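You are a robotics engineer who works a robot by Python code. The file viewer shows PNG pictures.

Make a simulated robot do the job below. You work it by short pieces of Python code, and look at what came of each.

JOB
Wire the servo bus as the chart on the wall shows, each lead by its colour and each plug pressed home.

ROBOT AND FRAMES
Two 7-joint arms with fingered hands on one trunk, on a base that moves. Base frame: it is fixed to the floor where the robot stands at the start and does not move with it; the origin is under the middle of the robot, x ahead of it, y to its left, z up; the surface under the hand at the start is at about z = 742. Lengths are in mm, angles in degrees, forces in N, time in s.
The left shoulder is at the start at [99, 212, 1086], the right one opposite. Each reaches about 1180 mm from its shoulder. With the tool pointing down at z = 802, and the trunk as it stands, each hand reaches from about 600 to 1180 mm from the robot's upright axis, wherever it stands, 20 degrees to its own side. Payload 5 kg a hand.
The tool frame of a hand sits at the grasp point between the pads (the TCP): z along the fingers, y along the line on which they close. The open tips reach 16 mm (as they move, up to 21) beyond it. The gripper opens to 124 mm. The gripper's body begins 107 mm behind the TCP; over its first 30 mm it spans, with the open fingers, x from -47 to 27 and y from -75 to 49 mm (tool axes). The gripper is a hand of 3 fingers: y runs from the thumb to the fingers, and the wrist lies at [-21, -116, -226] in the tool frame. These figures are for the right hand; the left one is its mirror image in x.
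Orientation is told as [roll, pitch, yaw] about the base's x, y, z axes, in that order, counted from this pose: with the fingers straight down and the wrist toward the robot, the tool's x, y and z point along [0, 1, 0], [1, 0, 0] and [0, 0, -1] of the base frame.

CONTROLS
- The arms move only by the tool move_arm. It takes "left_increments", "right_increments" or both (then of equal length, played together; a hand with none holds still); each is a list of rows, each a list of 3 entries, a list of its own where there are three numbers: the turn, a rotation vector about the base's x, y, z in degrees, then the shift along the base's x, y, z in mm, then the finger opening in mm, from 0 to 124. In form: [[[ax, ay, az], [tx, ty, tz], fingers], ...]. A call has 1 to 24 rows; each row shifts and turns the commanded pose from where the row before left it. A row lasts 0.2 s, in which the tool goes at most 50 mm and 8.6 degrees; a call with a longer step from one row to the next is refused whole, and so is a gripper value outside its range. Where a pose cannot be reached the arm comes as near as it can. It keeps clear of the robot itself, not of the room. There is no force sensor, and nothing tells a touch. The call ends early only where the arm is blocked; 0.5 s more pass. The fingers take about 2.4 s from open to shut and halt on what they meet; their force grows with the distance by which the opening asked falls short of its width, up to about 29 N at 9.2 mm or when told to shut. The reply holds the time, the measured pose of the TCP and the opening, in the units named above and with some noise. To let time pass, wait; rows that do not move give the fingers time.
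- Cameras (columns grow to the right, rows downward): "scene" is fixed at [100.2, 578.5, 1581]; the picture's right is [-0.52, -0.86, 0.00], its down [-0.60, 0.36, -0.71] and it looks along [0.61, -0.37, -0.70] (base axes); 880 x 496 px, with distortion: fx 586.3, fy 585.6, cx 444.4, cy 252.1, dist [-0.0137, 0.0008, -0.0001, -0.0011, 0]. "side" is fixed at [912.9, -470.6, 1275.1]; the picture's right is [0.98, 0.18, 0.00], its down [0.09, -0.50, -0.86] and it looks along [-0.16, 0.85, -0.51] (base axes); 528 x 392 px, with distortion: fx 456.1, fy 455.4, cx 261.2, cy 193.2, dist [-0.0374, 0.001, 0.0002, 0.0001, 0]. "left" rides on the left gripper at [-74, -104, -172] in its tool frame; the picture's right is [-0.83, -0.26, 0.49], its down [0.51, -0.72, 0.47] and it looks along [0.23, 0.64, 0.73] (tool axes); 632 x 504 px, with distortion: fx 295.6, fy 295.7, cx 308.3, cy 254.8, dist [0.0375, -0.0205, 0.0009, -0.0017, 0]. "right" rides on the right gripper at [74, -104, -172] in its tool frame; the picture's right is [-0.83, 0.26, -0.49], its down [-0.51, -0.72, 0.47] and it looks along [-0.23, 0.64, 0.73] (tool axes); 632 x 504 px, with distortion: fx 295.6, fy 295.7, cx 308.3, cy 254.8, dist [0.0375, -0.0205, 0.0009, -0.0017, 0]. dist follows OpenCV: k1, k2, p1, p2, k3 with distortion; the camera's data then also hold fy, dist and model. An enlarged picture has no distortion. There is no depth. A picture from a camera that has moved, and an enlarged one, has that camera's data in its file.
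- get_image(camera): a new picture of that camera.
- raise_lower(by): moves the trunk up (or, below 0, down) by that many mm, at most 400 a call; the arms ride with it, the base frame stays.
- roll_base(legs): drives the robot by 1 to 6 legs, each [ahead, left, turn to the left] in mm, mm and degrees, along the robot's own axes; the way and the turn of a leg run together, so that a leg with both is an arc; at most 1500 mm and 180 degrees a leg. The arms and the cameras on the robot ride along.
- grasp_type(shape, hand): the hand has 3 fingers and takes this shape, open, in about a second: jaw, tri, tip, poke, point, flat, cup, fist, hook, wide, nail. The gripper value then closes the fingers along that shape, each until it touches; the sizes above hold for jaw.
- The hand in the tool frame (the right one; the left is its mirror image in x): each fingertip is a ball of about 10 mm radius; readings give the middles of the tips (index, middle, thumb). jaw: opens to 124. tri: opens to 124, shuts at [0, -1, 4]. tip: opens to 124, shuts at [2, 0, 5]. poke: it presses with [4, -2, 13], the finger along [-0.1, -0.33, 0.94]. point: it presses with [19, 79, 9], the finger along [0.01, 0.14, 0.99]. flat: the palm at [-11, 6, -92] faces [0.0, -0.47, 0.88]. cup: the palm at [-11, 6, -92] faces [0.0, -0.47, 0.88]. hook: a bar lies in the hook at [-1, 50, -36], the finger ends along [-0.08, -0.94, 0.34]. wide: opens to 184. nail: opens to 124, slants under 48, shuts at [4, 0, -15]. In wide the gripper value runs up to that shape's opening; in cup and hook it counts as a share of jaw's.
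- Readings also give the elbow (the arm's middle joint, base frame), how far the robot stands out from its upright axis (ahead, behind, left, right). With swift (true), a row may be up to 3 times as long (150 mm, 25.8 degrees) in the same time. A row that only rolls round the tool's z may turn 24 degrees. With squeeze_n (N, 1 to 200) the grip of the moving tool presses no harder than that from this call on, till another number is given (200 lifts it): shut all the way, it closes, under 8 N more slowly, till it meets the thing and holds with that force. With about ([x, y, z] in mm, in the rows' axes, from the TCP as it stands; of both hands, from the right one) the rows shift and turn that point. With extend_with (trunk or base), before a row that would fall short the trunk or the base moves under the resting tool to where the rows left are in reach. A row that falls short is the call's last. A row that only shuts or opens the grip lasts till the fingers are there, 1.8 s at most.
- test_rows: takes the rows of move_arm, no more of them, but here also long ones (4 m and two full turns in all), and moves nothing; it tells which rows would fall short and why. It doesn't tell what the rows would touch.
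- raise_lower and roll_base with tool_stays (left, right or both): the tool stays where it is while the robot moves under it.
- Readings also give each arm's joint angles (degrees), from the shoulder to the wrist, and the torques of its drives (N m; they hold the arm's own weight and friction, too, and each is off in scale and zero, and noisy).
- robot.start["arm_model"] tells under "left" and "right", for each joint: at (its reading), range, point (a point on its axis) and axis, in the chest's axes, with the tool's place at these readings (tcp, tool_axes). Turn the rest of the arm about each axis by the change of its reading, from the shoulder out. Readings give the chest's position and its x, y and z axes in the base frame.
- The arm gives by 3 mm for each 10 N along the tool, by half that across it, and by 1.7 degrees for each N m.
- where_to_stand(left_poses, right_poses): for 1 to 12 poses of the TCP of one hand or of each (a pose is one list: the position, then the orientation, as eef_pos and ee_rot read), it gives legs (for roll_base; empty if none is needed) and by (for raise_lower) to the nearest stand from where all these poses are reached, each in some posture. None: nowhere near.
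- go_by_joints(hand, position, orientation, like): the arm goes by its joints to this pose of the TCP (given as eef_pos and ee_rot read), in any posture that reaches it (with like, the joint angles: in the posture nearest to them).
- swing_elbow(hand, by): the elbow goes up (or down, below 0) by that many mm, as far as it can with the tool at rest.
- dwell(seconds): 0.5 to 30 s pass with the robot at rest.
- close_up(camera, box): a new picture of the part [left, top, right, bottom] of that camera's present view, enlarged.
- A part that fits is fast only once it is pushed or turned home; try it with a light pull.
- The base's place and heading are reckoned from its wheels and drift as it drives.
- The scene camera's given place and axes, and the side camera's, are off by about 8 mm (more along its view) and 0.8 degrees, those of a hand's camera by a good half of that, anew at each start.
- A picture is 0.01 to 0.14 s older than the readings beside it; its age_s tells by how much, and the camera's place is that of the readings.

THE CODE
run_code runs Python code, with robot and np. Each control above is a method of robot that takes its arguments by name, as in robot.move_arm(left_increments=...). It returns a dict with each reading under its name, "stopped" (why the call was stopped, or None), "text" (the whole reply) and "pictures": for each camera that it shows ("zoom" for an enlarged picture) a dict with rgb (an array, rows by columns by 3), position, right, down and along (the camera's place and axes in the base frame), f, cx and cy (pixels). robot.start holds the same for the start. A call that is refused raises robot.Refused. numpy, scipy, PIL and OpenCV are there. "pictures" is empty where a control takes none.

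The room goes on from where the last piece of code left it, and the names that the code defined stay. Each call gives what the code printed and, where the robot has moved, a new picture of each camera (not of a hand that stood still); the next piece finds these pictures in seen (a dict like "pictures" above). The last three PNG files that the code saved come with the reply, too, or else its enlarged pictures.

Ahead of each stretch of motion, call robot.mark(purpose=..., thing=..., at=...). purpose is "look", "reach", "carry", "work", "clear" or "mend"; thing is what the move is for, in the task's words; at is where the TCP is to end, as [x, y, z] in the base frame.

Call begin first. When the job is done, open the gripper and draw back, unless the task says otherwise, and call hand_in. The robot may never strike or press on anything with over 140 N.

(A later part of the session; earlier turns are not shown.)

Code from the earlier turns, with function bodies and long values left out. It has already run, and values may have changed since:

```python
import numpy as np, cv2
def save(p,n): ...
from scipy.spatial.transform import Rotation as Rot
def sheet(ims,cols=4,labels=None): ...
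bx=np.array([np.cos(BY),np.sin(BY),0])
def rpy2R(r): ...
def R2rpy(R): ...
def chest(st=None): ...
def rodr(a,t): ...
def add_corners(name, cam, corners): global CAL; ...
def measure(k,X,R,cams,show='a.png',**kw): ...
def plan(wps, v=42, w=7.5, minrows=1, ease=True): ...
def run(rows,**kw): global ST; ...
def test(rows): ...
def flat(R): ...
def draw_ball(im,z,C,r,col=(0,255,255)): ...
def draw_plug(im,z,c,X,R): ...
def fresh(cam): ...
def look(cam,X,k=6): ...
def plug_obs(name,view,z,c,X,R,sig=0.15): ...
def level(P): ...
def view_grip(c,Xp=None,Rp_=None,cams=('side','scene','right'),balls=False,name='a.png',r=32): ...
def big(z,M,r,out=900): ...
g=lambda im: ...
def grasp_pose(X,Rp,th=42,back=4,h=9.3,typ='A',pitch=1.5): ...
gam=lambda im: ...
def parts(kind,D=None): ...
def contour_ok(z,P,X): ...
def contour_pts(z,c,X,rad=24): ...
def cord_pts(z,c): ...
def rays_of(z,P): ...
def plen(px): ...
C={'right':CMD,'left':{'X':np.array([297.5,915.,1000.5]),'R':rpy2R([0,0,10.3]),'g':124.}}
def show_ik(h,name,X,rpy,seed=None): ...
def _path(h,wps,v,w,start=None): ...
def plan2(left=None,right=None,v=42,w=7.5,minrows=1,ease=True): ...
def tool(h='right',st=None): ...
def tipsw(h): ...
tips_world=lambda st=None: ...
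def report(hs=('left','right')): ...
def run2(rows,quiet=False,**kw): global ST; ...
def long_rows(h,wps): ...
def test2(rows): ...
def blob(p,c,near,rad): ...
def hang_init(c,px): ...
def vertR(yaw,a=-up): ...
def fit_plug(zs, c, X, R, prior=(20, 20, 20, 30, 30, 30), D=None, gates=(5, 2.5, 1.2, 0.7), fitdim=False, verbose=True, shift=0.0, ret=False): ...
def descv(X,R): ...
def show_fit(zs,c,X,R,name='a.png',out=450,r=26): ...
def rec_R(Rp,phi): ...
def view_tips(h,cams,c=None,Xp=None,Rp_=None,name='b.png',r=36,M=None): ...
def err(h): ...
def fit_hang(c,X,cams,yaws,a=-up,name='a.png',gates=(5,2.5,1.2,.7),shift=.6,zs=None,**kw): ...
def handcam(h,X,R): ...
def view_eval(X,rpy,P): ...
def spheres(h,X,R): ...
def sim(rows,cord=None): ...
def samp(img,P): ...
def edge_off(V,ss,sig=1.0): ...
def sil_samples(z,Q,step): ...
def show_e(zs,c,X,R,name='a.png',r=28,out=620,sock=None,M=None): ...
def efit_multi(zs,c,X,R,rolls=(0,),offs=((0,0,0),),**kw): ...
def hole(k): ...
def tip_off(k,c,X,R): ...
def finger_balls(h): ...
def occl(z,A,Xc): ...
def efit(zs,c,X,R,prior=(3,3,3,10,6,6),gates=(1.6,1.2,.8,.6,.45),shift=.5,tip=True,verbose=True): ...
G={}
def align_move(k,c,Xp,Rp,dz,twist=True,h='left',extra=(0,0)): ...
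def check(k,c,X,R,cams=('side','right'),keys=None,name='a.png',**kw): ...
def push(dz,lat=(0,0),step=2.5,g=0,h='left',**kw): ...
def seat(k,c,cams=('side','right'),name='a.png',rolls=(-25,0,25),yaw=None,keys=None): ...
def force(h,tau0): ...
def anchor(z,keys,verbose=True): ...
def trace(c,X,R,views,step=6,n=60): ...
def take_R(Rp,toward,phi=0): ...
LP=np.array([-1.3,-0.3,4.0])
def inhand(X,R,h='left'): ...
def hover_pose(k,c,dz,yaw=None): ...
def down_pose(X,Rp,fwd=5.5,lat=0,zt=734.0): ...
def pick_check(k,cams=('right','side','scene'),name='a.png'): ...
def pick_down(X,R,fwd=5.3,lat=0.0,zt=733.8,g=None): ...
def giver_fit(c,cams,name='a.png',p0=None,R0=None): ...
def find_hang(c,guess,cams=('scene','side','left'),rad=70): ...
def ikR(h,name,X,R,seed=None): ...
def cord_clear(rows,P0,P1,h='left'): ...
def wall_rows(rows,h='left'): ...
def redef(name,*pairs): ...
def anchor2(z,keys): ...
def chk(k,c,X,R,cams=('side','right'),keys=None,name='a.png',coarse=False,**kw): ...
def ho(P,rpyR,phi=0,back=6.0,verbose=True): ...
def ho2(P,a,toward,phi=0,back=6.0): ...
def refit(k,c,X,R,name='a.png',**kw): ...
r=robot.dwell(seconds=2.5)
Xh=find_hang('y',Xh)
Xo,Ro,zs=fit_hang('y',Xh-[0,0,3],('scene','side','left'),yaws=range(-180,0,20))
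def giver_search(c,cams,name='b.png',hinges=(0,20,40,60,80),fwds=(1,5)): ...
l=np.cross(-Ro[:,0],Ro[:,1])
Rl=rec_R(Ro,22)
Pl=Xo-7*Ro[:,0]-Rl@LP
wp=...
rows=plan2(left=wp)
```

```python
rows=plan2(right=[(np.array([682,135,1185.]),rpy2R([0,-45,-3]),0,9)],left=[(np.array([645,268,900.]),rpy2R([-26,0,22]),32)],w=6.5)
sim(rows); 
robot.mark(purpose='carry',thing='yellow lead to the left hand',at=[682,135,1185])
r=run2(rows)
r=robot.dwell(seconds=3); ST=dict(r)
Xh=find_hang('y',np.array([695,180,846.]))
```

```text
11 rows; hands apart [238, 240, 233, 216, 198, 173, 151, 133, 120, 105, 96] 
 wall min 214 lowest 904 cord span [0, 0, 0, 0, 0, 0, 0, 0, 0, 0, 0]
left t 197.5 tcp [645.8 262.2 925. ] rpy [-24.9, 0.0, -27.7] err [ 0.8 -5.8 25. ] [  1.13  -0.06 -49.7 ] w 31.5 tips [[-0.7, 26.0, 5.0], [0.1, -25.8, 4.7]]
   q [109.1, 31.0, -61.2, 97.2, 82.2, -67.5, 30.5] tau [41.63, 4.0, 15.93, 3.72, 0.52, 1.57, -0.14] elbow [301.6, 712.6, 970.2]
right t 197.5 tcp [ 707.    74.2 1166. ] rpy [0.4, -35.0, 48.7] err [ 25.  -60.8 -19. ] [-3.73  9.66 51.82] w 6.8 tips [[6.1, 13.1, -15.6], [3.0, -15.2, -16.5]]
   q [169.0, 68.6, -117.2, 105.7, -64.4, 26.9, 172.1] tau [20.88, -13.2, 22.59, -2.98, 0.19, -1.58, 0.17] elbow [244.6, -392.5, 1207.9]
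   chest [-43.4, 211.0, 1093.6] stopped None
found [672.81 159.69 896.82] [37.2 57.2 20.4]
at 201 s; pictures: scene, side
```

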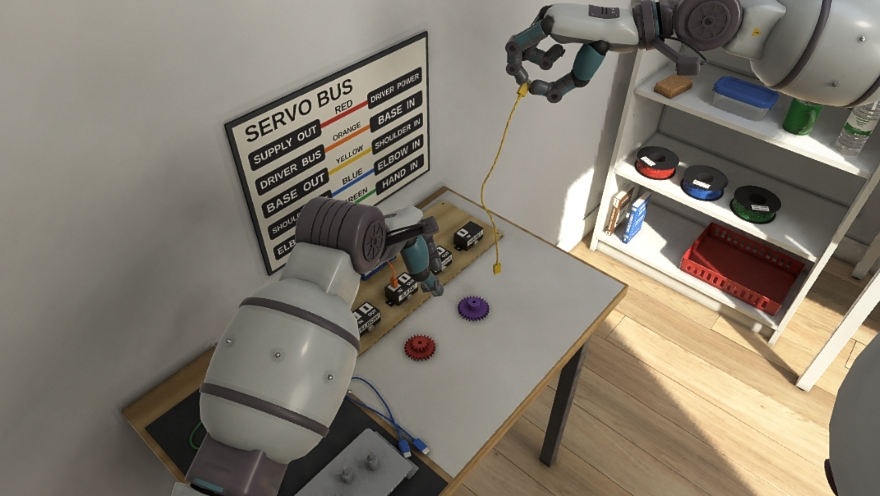

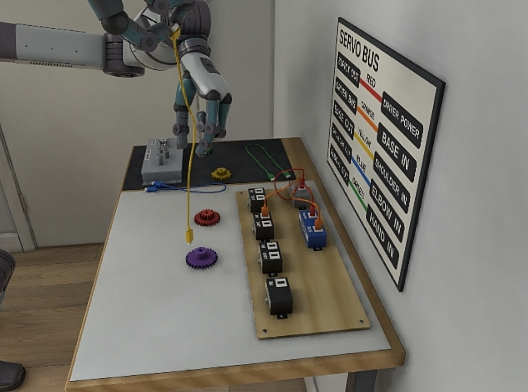

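```python
def resync(h):
    X,R=tool(h); C[h]['X']=X.copy(); C[h]['R']=R.copy()
for h in C: resync(h)
redef('run2',("if r['stopped']: print(r['text']); break","if r['stopped'] or 'short' in r['text']:\n            print(r['text']); [resync(h) for h in part]; break"))
print(r['text'])
ch=chest(); X,R=tool('right')
for seed in([169,68,-117,105,-64,27,172],[130,65,-80,100,-30,10,130],[100,60,-45,105,120,-40,-30]): ikR('right','now',X,R,seed)
rows=plan2(right=[(np.array([682,135,1185.]),rpy2R([0,-45,-3]),0,9)],w=6.5); test2(rows)
```

```text
t: 200.6
left_eef_pos: [645.9, 262.2, 924.8]
left_ee_rot: [-24.9, 0.0, -27.7]
left_gripper_width: 31.5
left_shape: tip
left_fingertips: [[-0.7, 26.0, 5.0], [12.8, -4.5, -55.8], [0.1, -25.8, 4.7]]
left_joint angles: [109.1, 31.0, -61.2, 97.2, 82.2, -67.5, 30.5]
left_joint torques: [41.98, 3.12, 16.17, 3.79, 0.58, 1.37, -0.04]
left_elbow: [301.6, 712.6, 970.2]
right_eef_pos: [707.2, 74.1, 1165.9]
right_ee_rot: [0.4, -35.0, 48.7]
right_gripper_width: 6.5
right_shape: nail
right_fingertips: [[6.1, 13.1, -15.6], [-13.0, -3.9, -67.9], [3.0, -15.2, -16.5]]
right_joint angles: [169.0, 68.6, -117.2, 105.7, -64.5, 26.9, 172.1]
right_joint torques: [20.11, -13.58, 21.86, -2.65, 0.22, -1.45, 0.41]
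right_elbow: [244.6, -392.5, 1207.9]
trunk travel left (down, up): [-270.0, 294.0]
robot x, y, heading: [-126.3, 196.6, 10.3]
stands out: [856.0, 298.0, 524.0, 733.0]
chest position: [-43.2, 211.0, 1093.6]
chest axes: [[0.792, 0.1437, -0.5934], [-0.1786, 0.9839, 0.0], [0.5839, 0.106, 0.8049]]
right now err 1.3 margin 1 [ 168.   69. -116.  106.  -64.   27.  171.] elbow [ 247. -394. 1204.] wrist [ 578. -111. 1284.]
right now err 68.0 margin 40 [130.  74. -80. 103. -35.  25. 130.] elbow [ 254. -408. 1099.] wrist [ 604. -157. 1202.]
right now err 0.0 margin 38 [110.  64. -43. 106.  91. -51.   1.] elbow [ 310. -367. 1042.] wrist [ 576. -109. 1284.]
right hand would fall short: row 1, 2, 3, 4, 5, 6, 7, 8, 9, 10 (row 1: joint 1, 7 at its end (1 is at the shoulder); short by 4.0 mm and 2.0 degrees; another posture of the arm reaches the last pose; with extend_with the robot looks for a place from which the rows are in reach)
right fingertips at the last pose, as now bent (base frame): [[683.0, 141.0, 1206.0], [632.0, 125.0, 1231.0], [662.0, 140.0, 1187.0]]
at 201 s; pictures: scene, side
```

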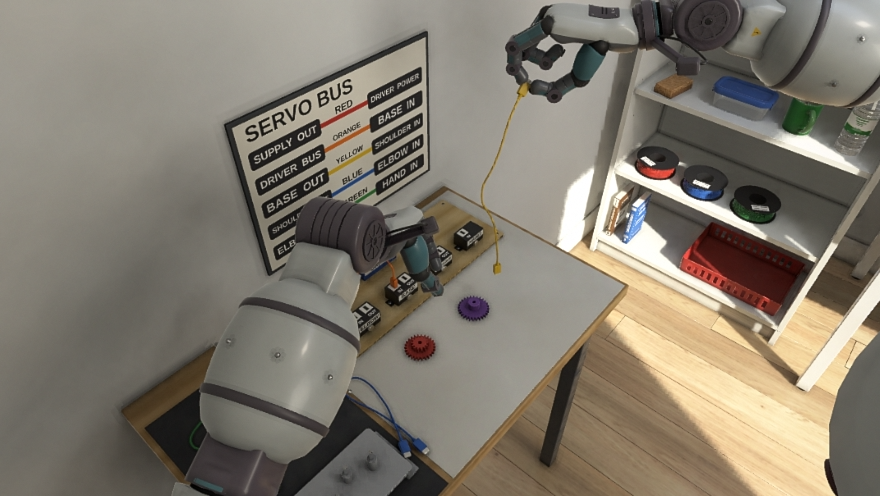

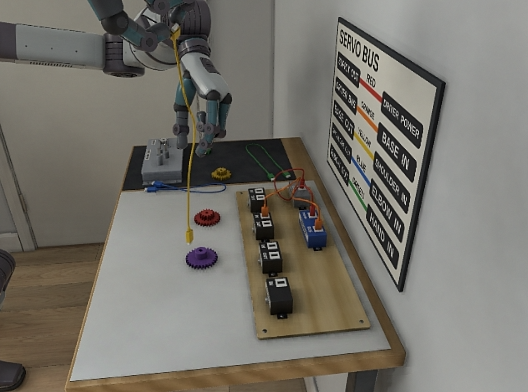

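```python
rows=plan2(right=[(np.array([698,85,1172.]),rpy2R([0,-50,54]),0,3),(np.array([682,112,1188.]),rpy2R([0,-66,76]),0,6)],w=6.5)
def test3(rows):
    r=robot.test_rows(**{h+'_increments':p for h,p in rows.items()}); print(r['text'][:700])
test3(rows)
Rl=rec_R(vertR(-72),25); ikR('left','catch',np.array([650,150,860.]),Rl); ikR('left','pre',np.array([690,170,880.]),Rl);
```

```text
every row is in reach
right fingertips at the last pose, as now bent (base frame): [[676.0, 106.0, 1207.0], [681.0, 47.0, 1213.0], [676.0, 93.0, 1182.0]]
left catch err 0.0 margin 33 [110.  11. -65.  69. 104. -80. -20.] elbow [379. 559. 964.] wrist [ 723.  296. 1055.]
left pre err 0.0 margin 30 [113.   8. -64.  59. 105. -84. -26.] elbow [391. 539. 988.] wrist [ 763.  316. 1075.]
at 201 s; pictures: scene, side
```

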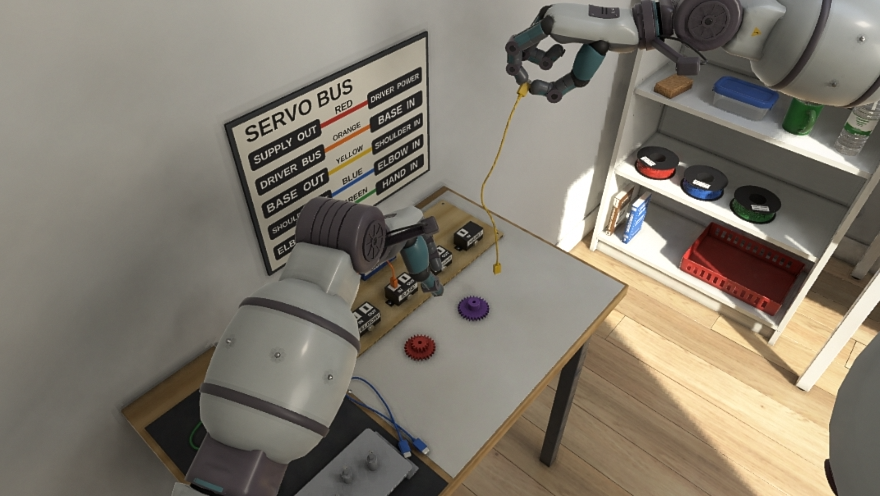

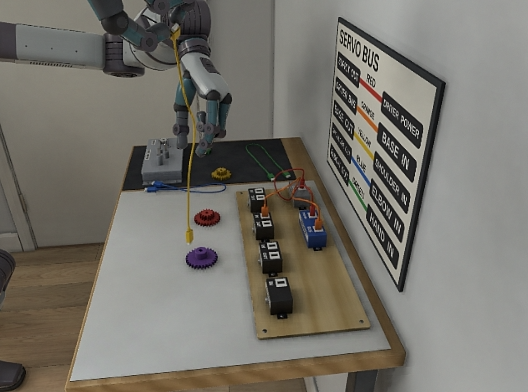

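```python
rows=plan2(right=[(np.array([698,85,1172.]),rpy2R([0,-50,54]),0,3),(np.array([682,112,1188.]),rpy2R([0,-66,76]),0,6)],left=[(np.array([705,235,905.]),rpy2R([-25,0,-62]),32)],w=6.5)
sim(rows); test3(rows)
robot.mark(purpose='carry',thing='yellow lead to the left hand',at=[682,112,1188])
r=run2(rows)
r=robot.dwell(seconds=3); ST=dict(r)
Xh=find_hang('y',np.array([650,150,850.]))
```

```text
11 rows; hands apart [236, 233, 229, 225, 221, 219, 216, 215, 213, 211, 211] 
 wall min 88 lowest 909 cord span [0, 0, 0, 0, 0, 0, 0, 0, 0, 0, 0]
every row is in reach
left fingertips at the last pose, as now bent (base frame): [[713.0, 210.0, 901.0], [733.0, 255.0, 950.0], [690.0, 257.0, 902.0]]
right fingertips at the last pose, as now bent (base frame): [[676.0, 106.0, 1207.0], [681.0, 47.0, 1213.0], [676.0, 93.0, 1182.0]]
left t 203.3 tcp [703.  235.4 905.1] rpy [-25.1, -0.2, -61.6] err [-2.   0.4  0.1] [-0.22 -0.01  0.4 ] w 31.5 tips [[-0.7, 26.0, 5.0], [0.1, -25.8, 4.7]]
   q [112.3, 14.6, -59.5, 64.9, 101.8, -82.4, -17.4] tau [48.74, 2.22, 13.34, 6.28, 1.48, 0.77, 0.06] elbow [372.8, 593.9, 983.9]
right t 203.3 tcp [ 683.9  112.6 1189.8] rpy [0.6, -65.8, 75.2] err [1.9 0.6 1.8] [-0.13  0.29 -0.25] w 6.3 tips [[5.8, 12.3, -14.2], [3.8, -15.0, -16.2]]
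   q [114.1, 67.7, -62.4, 98.5, -3.7, 35.1, 101.1] tau [23.72, 8.55, 21.71, 2.92, 1.69, -0.33, 0.45] elbow [294.9, -382.0, 1049.0]
   chest [-44.7, 210.9, 1091.6] stopped None
found [656.86 146.65 866.52] [1.4 0.6 1.6]
at 206 s; pictures: scene, right, left, side
```

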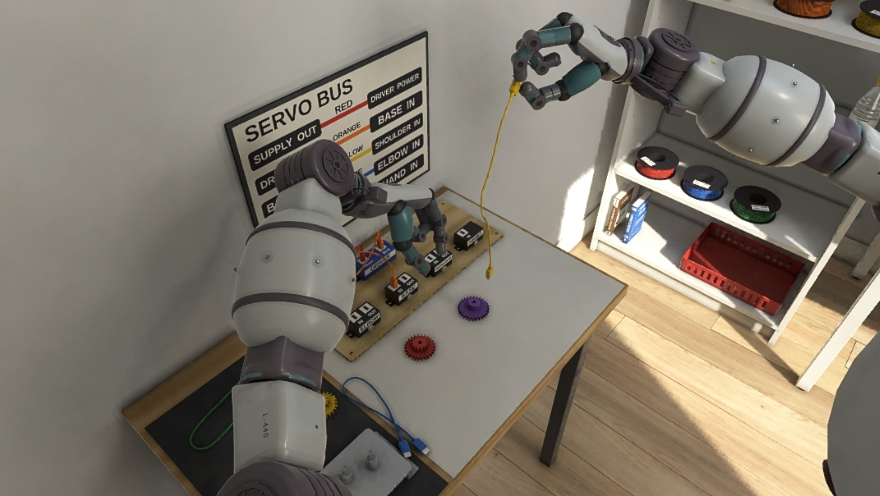

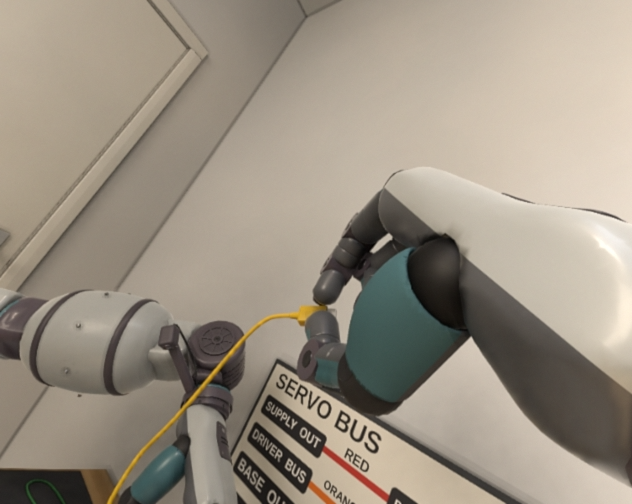

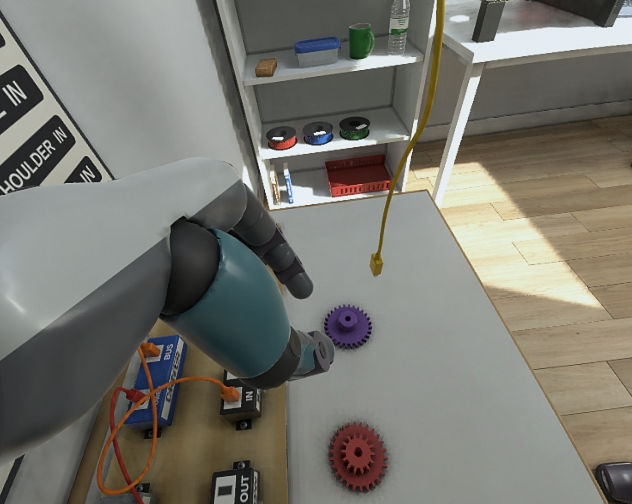

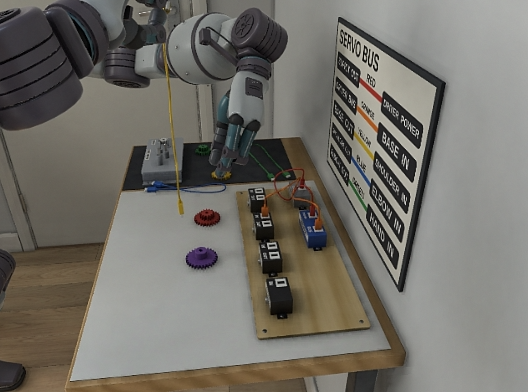

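```python
Xh=find_hang('y',Xh)
Xo,Ro,zs=fit_hang('y',Xh-[0,0,2],('scene','side','left'),yaws=range(-120,-20,20))
Xg,Rg=giver_search('y',('scene','right'),hinges=(30,45,60),fwds=(4,8))
```

```text
found [656.86 146.65 866.52] [1.4 0.6 1.6]
  n [104, 141, 15] rms [0.13 0.07 0.26]  shift [-0.02 -0.01 -0.02  0.01  0.1  -0.43]
[658.14 146.01 861.27] axis [ 0.06 -0.06 -1.  ] tilt 5.1  w-yaw -64.7
  efit [('scene', 84, 0.02, 0.04), ('scene', 11, 0.02, 0.02), ('right', 22, 0.08, 0.08), ('right', 26, -0.04, 0.09), ('right', 9, 0.28, 0.28)] sd [0.74 0.59 0.51 0.47 0.2  0.24] score 120
[ 679.43  112.41 1189.84] axis [ 0.55 -0.74  0.38] tilt 112.4  w-yaw 87.7
in tool [ 4.48 -0.35 -1.32] [[-0.72, 0.11, -0.69], [0.1, 0.99, 0.06], [0.69, -0.03, -0.72]] balls [[9.3, 12.0, 9.9], [9.1, -15.4, 10.2]]
at 206 s; pictures: a.png, b.png
```

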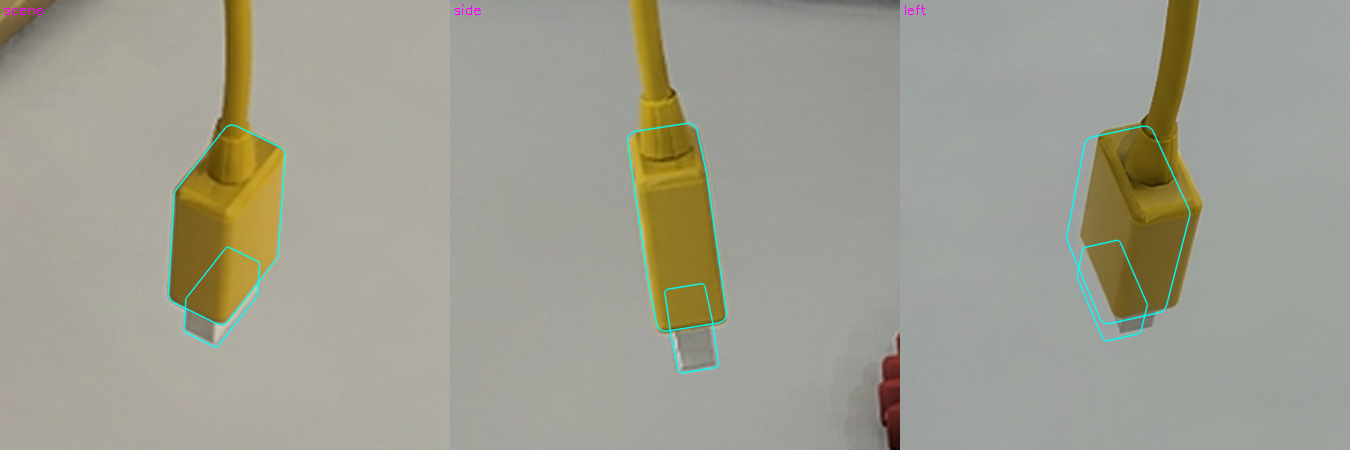

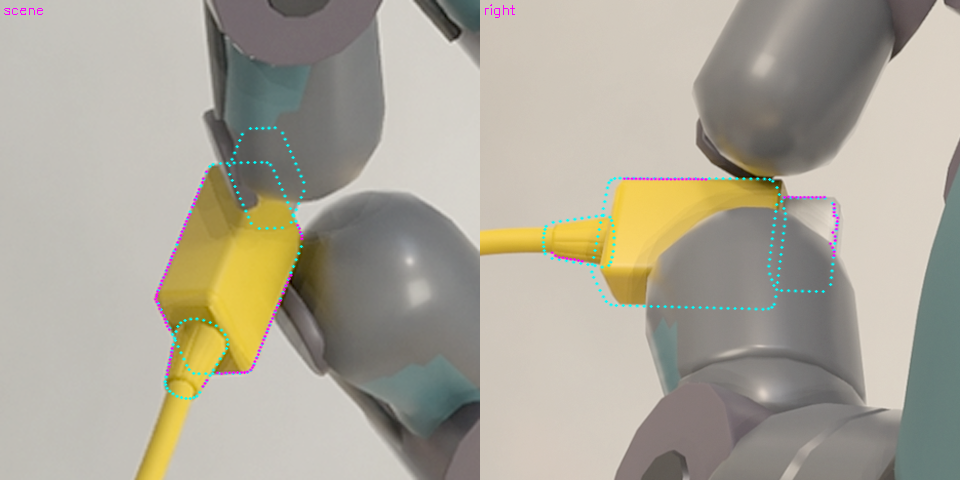

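```python
def catch_rows(Xo,Ro,phi=25,back=7.0,first=()):
    Rl=Rot.from_rotvec(np.radians(-4)*Ro[:,0]).as_matrix()@rec_R(Ro,phi); Pl=Xo-back*Ro[:,0]-Rl@LP; l=np.cross(-Ro[:,0],Ro[:,1])
    rows=plan2(left=list(first)+[(Pl+38*l+[0,0,20]-12*Ro[:,1],Rl,32),(Pl+18*l+[0,0,7],Rl,31,2),(Pl,Rl,27,3)]); return rows,Pl
def catch_check(c,Xo,Ro,cams=('scene','left')):
    zs=[look(k,Xo) for k in cams]
    X1,R1=fit_plug(zs,c,Xo,Ro,prior=(2,2,3,6,2,2),gates=(4,2.5,1.2,.7,.5),shift=1.2); print(descv(X1,R1),[z['shift'] for z in zs]); show_fit(zs,c,X1,R1)
    print('tips rel plug',((tipsw('left')[[0,2]]-X1)@R1).round(1).tolist()); view_tips('left',('scene','side','left'),c,X1,R1); return X1,R1
rows,Pl=catch_rows(Xo,Ro); sim(rows); test3(rows)
robot.mark(purpose='reach',thing='hanging plug of the yellow lead',at=Pl.round().tolist())
r=run2(rows)
X1,R1=catch_check('y',Xo,Ro)
```

```text
9 rows; hands apart [199, 184, 179, 177, 177, 176, 176, 176, 176] 
 wall min 102 lowest 874 cord span [0, 0, 0, 0, 0, 0, 0, 0, 0]
every row is in reach
left fingertips at the last pose, as now bent (base frame): [[669.0, 123.0, 870.0], [685.0, 171.0, 917.0], [645.0, 169.0, 866.0]]
left t 208.4 tcp [658.4 147.6 871. ] rpy [-23.8, -4.8, -60.3] err [-1.76 -0.19 -0.4 ] [-0.    0.15  0.34] w 28.7 tips [[-2.0, 23.9, 5.6], [-0.5, -24.8, 3.7]]
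   q [106.0, 14.2, -61.0, 77.2, 96.2, -71.6, -9.8] tau [45.79, -0.52, 14.81, 6.38, 1.47, 1.05, -0.02] elbow [358.7, 587.3, 942.9]
   chest [-46.3, 210.4, 1098.6] stopped None
  n [71, 124] rms [0.09 0.09]  shift [-0.    0.    2.07 -0.94]
[656.64 147.86 860.8 ] axis [ 0.06 -0.05 -1.  ] tilt 4.7  w-yaw -63.8 [array([ 0.,  0., -0.]), array([-1.91, -1.19,  0.37])]
tips rel plug [[-6.0, 25.9, 1.0], [-6.8, -22.8, 1.8]]
at 208 s; pictures: scene, left, side, a.png, b.png
```

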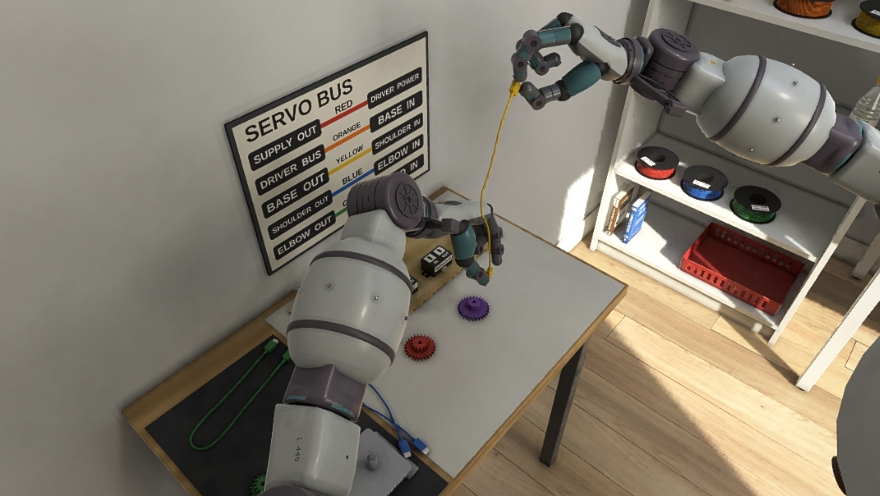

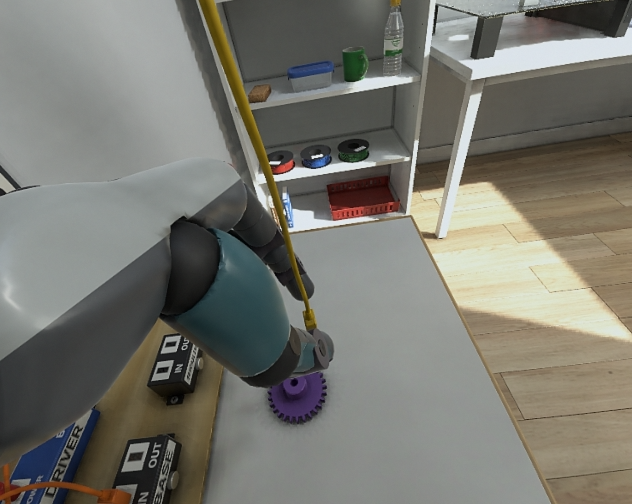

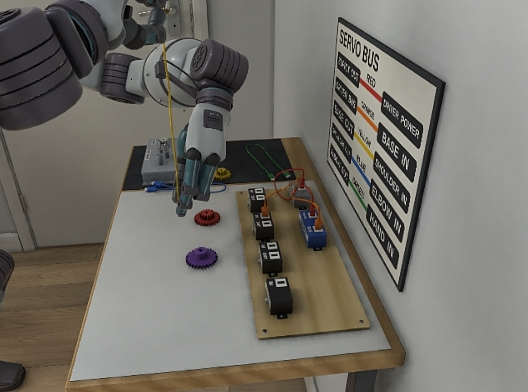

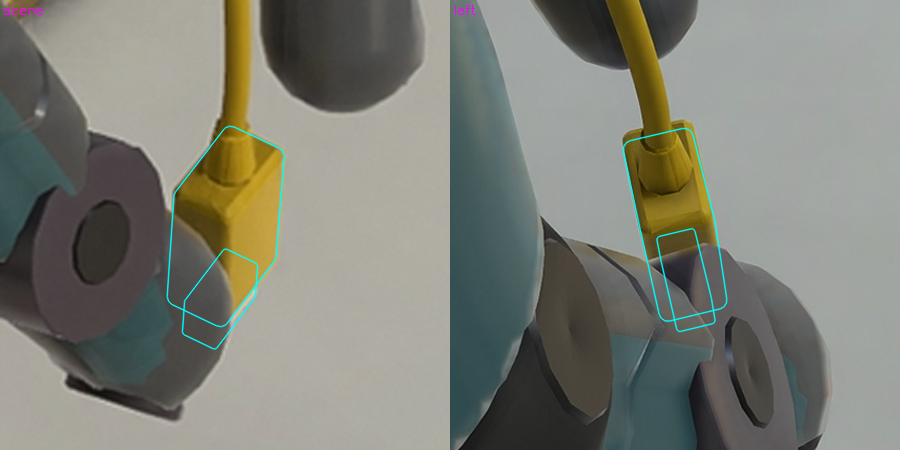

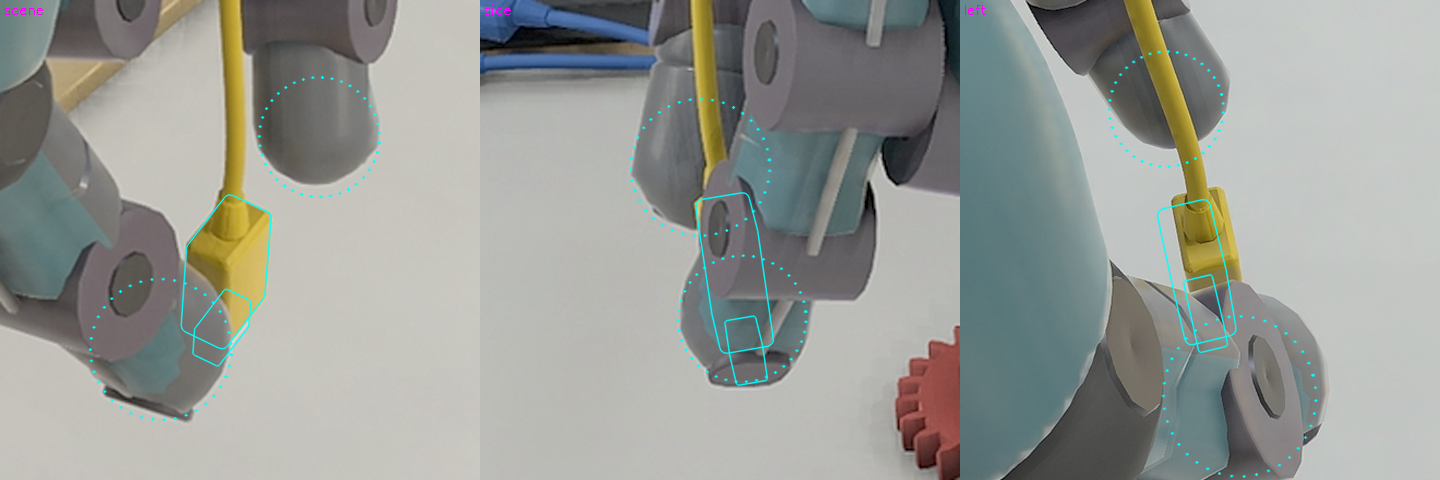

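```python
Pn=C['left']['X']-1.2*R1[:,1]-.3*R1[:,2]
rows=plan2(left=[(Pn,C['left']['R'],17,1.5)]); rows['left']+=[[[0,0,0],[0,0,0],0]]
r=run2(rows,squeeze_n=13)
def held_check(c,R1,back=4.5):
    T=tipsw('left'); Xe=(T[0]+T[2])/2+back*R1[:,0]
    zs=[look(k,Xe) for k in('scene','side','left')]
    for z in zs: z['fb']=finger_balls('left')
    zs[2]['notip']=True
    X2,R2=efit_multi(zs,c,Xe,R1,shift=1.5,rolls=(-10,0,10),offs=((0,0,0),(0,0,-2),(0,0,2),(1.5,0,0),(-1.5,0,0),(0,1.5,0),(0,-1.5,0)),prior=(2,2,3,10,5,5)); show_e(zs,c,X2,R2,out=480)
    print('tips rel plug',((tipsw('left')[[0,2]]-X2)@R2).round(1).tolist()); return X2,R2
X2,R2=held_check('y',R1)
```

```text
left t 210.5 tcp [659.8 147.5 871.6] rpy [-23.8, -4.9, -60.4] err [-0.1  -1.5   0.29] [-0.09  0.1   0.24] w 17.2 tips [[-2.6, 13.6, 4.1], [0.3, -14.4, 1.9]]
   q [106.0, 14.2, -60.9, 77.1, 96.3, -71.7, -9.9] tau [45.29, -0.22, 13.98, 6.09, 1.41, 0.89, -0.1] elbow [357.6, 586.4, 941.5]
   chest [-46.2, 210.3, 1098.6] stopped None
  efit [('scene', 14, -0.01, 0.07), ('scene', 7, -0.08, 0.34), ('scene', 1, -0.06, 0.06), ('side', 21, 0.23, 0.26), ('left', 9, 0.0, 0.02)] sd [0.15 0.12 0.18 1.46 0.5  1.9 ] score 26
[655.58 147.2  863.92] axis [ 0.12 -0.07 -0.99] tilt 8.1  w-yaw -67.5
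tips rel plug [[-4.2, 16.1, -2.1], [-5.9, -12.1, -2.2]]
at 211 s; pictures: scene, left, side, a.png
```

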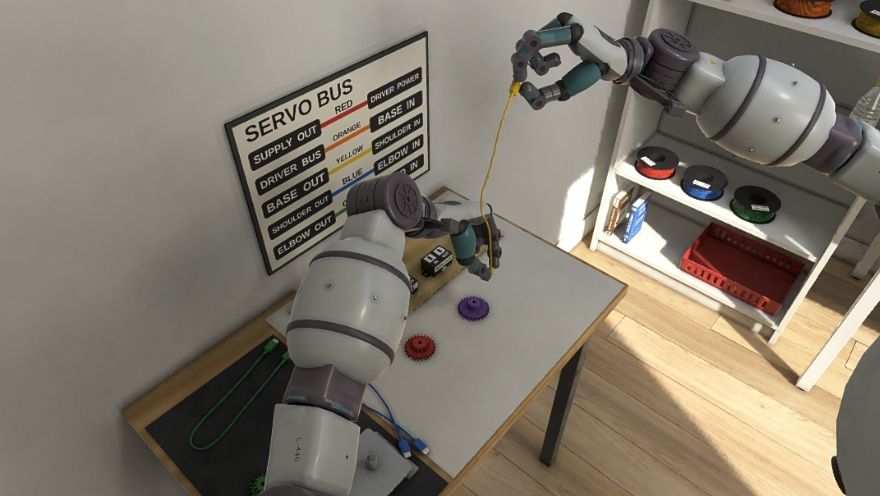

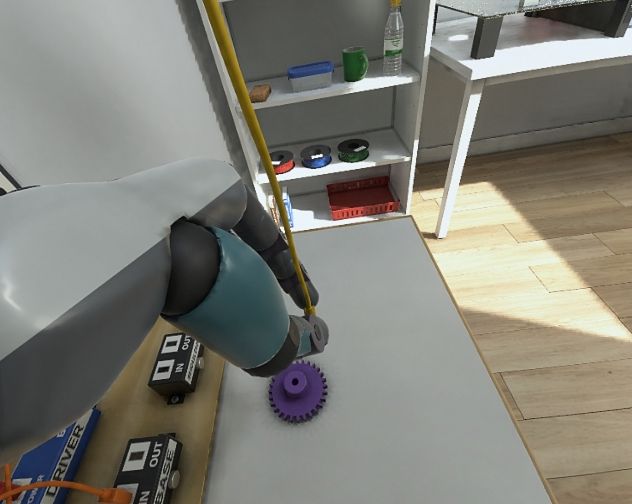

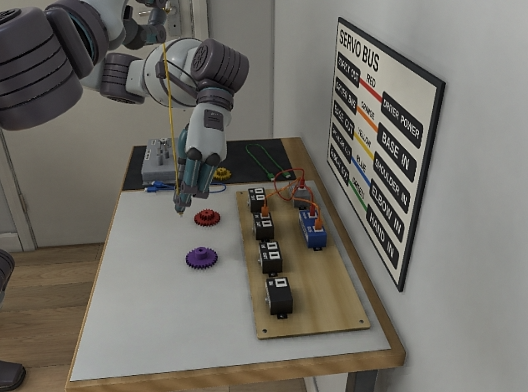

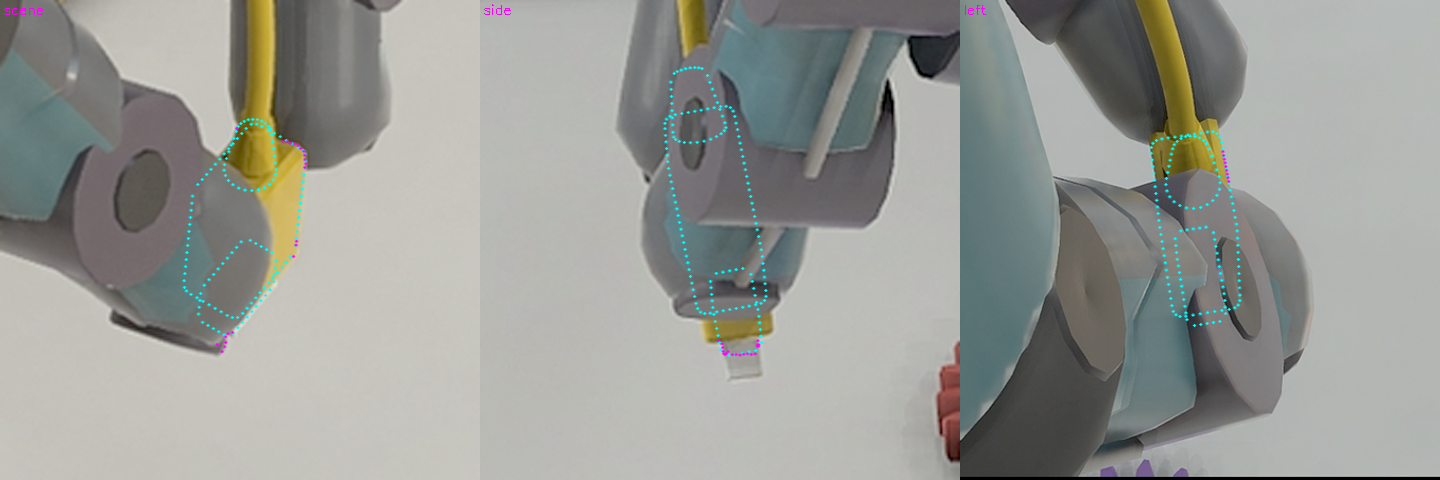

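```python
r=robot.get_image(camera='side'); print({k:r[k] for k in r if k in('t','left_gripper_width','left_fingertips','right_gripper_width')})
if 'left_fingertips' in r: ST=dict(r)
X2,R2=held_check('y',R1,back=8)
```

```text
{}
  efit [('scene', 4, -0.02, 0.03), ('scene', 7, 0.06, 0.07), ('side', 9, -0.04, 0.06), ('side', 23, 0.06, 0.09), ('left', 9, 0.01, 0.01)] sd [0.17 0.37 0.28 1.42 0.61 1.48] score 38
[658.27 141.82 863.69] axis [ 0.08  0.03 -1.  ] tilt 5.2  w-yaw -66.4
tips rel plug [[-6.2, 9.6, -1.7], [-4.7, -18.6, -2.1]]
at 211 s; pictures: a.png
```

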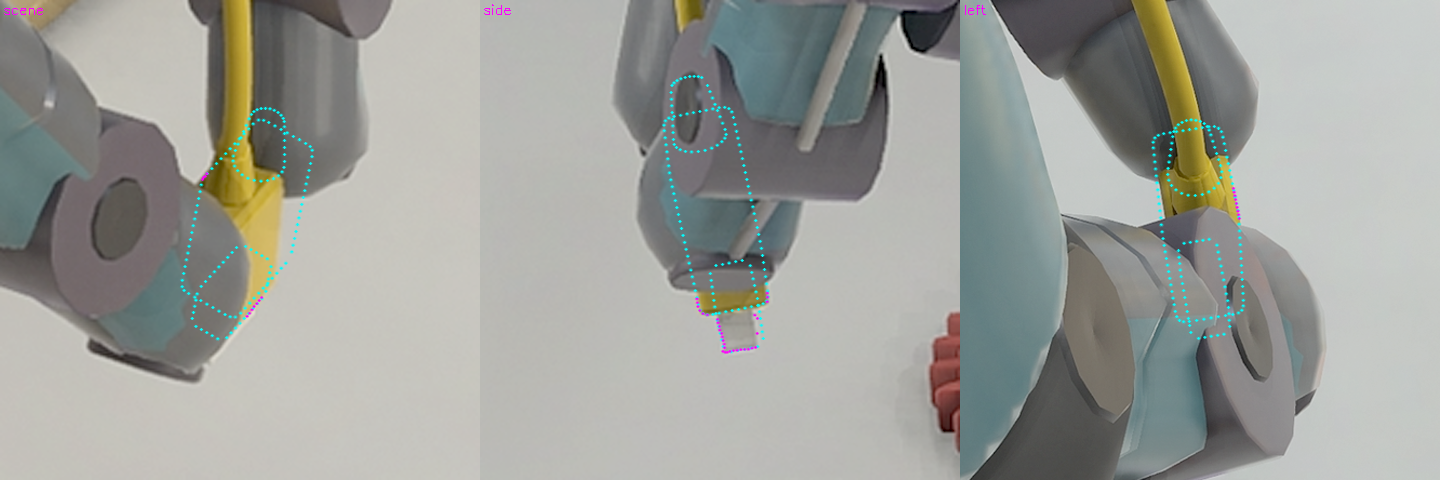

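```python
r=robot.dwell(seconds=.5); ST=dict(r); report(('left',))
T=tipsw('left'); Xe=(T[0]+T[2])/2+8*R1[:,0]
zs=[look(k,Xe) for k in('scene','side')]
for z in zs: z['fb']=finger_balls('left')
X2,R2=efit_multi(zs,'y',Xe+1.5*R1[:,2]-1*R1[:,1],R1,rolls=(-6,0,6),offs=((0,0,0),(0,0,-1),(0,0,1),(1,0,0),(-1,0,0),(0,1,0),(0,-1,0)),prior=(1,1,2,5,3,3),gates=(1.2,.8,.6,.45)); show_e(zs,'y',X2,R2,out=600)
print('tips rel plug',((tipsw('left')[[0,2]]-X2)@R2).round(1).tolist())
```

```text
left t 211.0 tcp [659.8 147.5 871.6] rpy [-23.8, -4.9, -60.4] err [-0.1  -1.5   0.29] [-0.09  0.1   0.24] w 15.9 tips [[-2.7, 14.9, 3.6], [-0.7, -12.7, 2.0]]
   q [106.0, 14.2, -60.9, 77.1, 96.3, -71.7, -9.9] tau [45.82, -0.28, 13.8, 6.11, 1.37, 1.01, 0.03] elbow [357.6, 586.4, 941.5]
   chest [-46.2, 210.3, 1098.6] stopped None
  efit [('scene', 2, 0.0, 0.01), ('scene', 4, 0.85, 0.85), ('scene', 4, -0.0, 0.04), ('side', 9, -0.09, 0.09), ('side', 31, 0.07, 0.08)] sd [0.28 0.37 0.24 1.41 0.54 1.46] score 28
[658.1  144.23 861.82] axis [-0.    0.02 -1.  ] tilt 1.0  w-yaw -65.9
tips rel plug [[-9.1, 12.9, -0.5], [-6.9, -14.7, -0.3]]
at 211 s; pictures: scene, side, a.png
```

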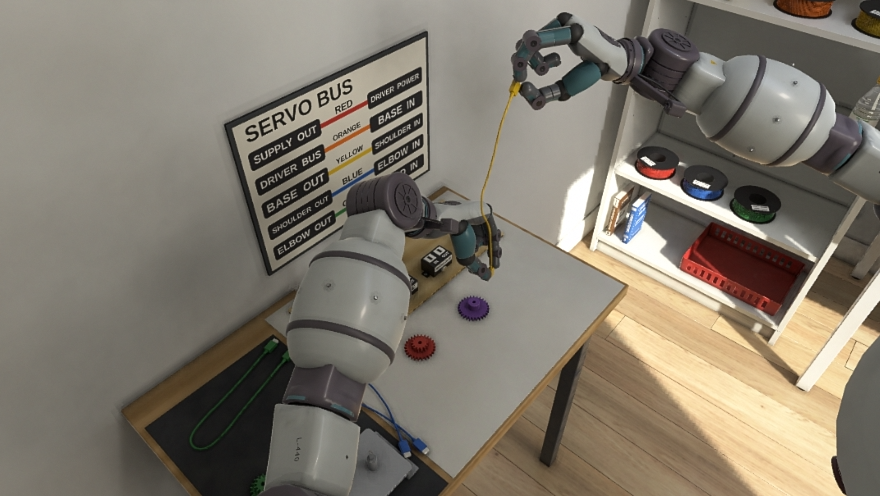

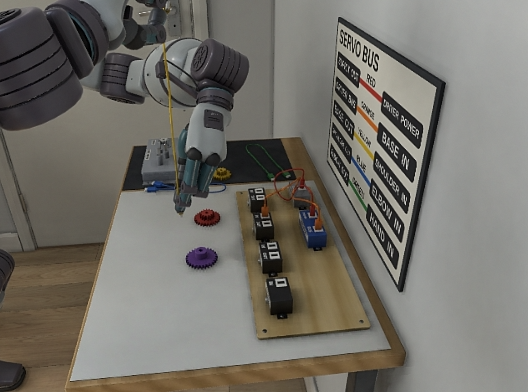

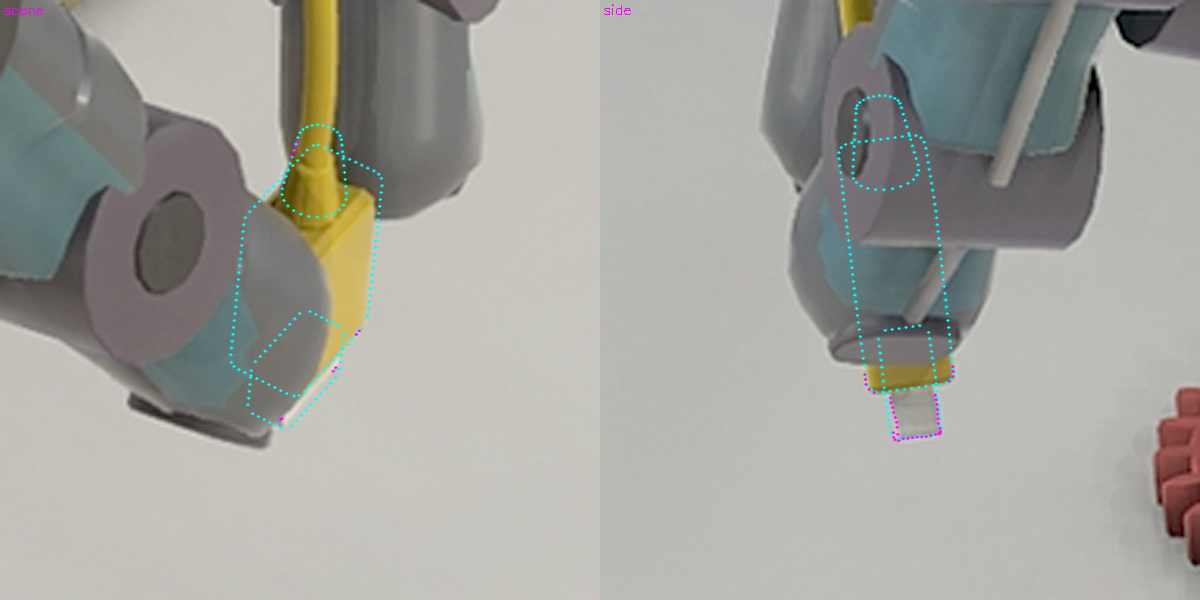

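```python
T=tipsw('left'); M=(T[0]+T[2])/2; ims=[]
for cam in('scene','left','side'):
    z=look(cam,M,6); s=z['f']/np.linalg.norm(M-z['position']); b=big(z,M,int(28*s),620); im=gam(b['rgb']); draw_ball(im,b,T[0],9);draw_ball(im,b,T[2],10.3); ims.append(im)
save(sheet(ims,3),'a.png'); print(ST['text'])
```

```text
t: 211.0
left_eef_pos: [659.8, 147.5, 871.6]
left_ee_rot: [-23.8, -4.9, -60.4]
left_gripper_width: 15.9
left_shape: tip
left_fingertips: [[-2.7, 14.9, 3.6], [12.1, -3.3, -71.1], [-0.7, -12.7, 2.0]]
left_joint angles: [106.0, 14.2, -60.9, 77.1, 96.3, -71.7, -9.9]
left_joint torques: [45.82, -0.28, 13.8, 6.11, 1.37, 1.01, 0.03]
left_elbow: [357.6, 586.4, 941.5]
right_eef_pos: [683.9, 113.0, 1189.6]
right_ee_rot: [0.3, -65.8, 75.3]
right_gripper_width: 5.8
right_shape: nail
right_fingertips: [[5.8, 12.3, -14.2], [-12.4, -4.6, -69.4], [3.4, -14.9, -15.8]]
right_joint angles: [112.6, 67.6, -61.8, 98.5, -3.6, 35.1, 100.2]
right_joint torques: [23.67, 8.63, 23.05, 1.96, 1.64, -0.27, 0.32]
right_elbow: [293.2, -377.4, 1053.8]
trunk travel left (down, up): [-275.0, 288.0]
robot x, y, heading: [-126.3, 196.6, 10.3]
stands out: [889.0, 297.0, 393.0, 728.0]
chest position: [-46.2, 210.3, 1098.6]
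chest axes: [[0.7949, 0.1442, -0.5894], [-0.1786, 0.9839, 0.0], [0.5799, 0.1052, 0.8079]]
at 211 s; pictures: a.png
```

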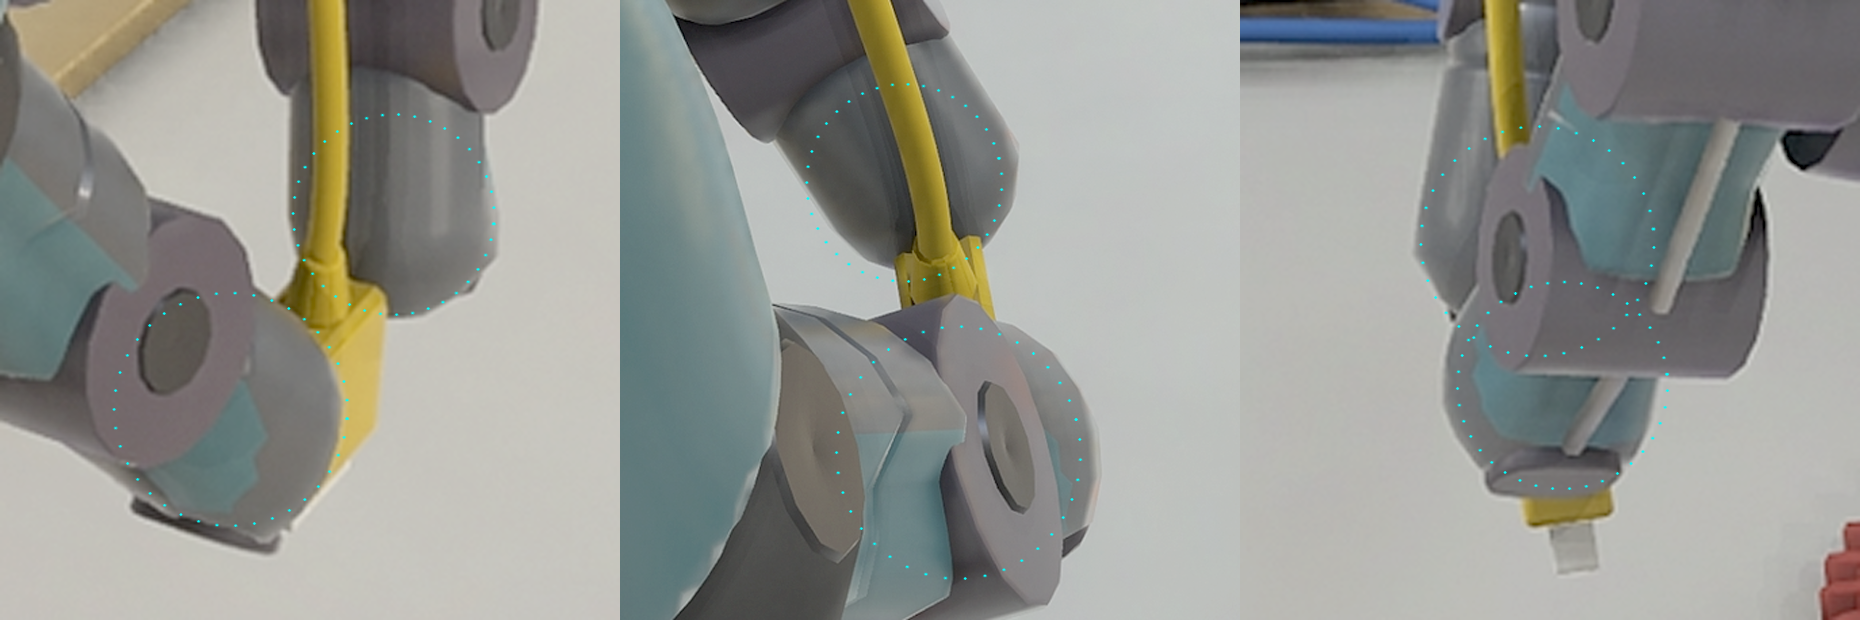

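```python
d=(4.0*R1[:,0]).tolist()
robot.mark(purpose='mend',thing='hanging plug of the yellow lead',at=(C['left']['X']+d).round().tolist())
r=run2({'left':[[[0,0,0],[0,0,0],19],[[0,0,0],d,19],[[0,0,0],[0,0,0],19],[[0,0,0],[0,0,0],0]]},squeeze_n=13)
T=tipsw('left'); M=(T[0]+T[2])/2; ims=[]
for cam in('scene','left','side'):
    z=look(cam,M,6); s=z['f']/np.linalg.norm(M-z['position']); b=big(z,M,int(28*s),620); im=gam(b['rgb']); draw_ball(im,b,T[0],9);draw_ball(im,b,T[2],10.3); draw_plug(im,b,'y',M+5*R1[:,0],R1); ims.append(im)
save(sheet(ims,3),'a.png')
```

```text
left t 212.5 tcp [658.  148.6 868. ] rpy [-23.8, -4.9, -60.4] err [-2.14 -0.18  0.67] [-0.09  0.1   0.24] w 16.5 tips [[-2.7, 14.9, 3.6], [-0.7, -12.7, 2.0]]
   q [105.7, 14.3, -61.0, 77.2, 96.2, -71.5, -10.0] tau [45.53, -0.03, 14.19, 6.71, 1.38, 0.98, -0.02] elbow [357.2, 586.3, 940.1]
   chest [-46.2, 210.3, 1098.6] stopped None
at 213 s; pictures: scene, left, side, a.png
```

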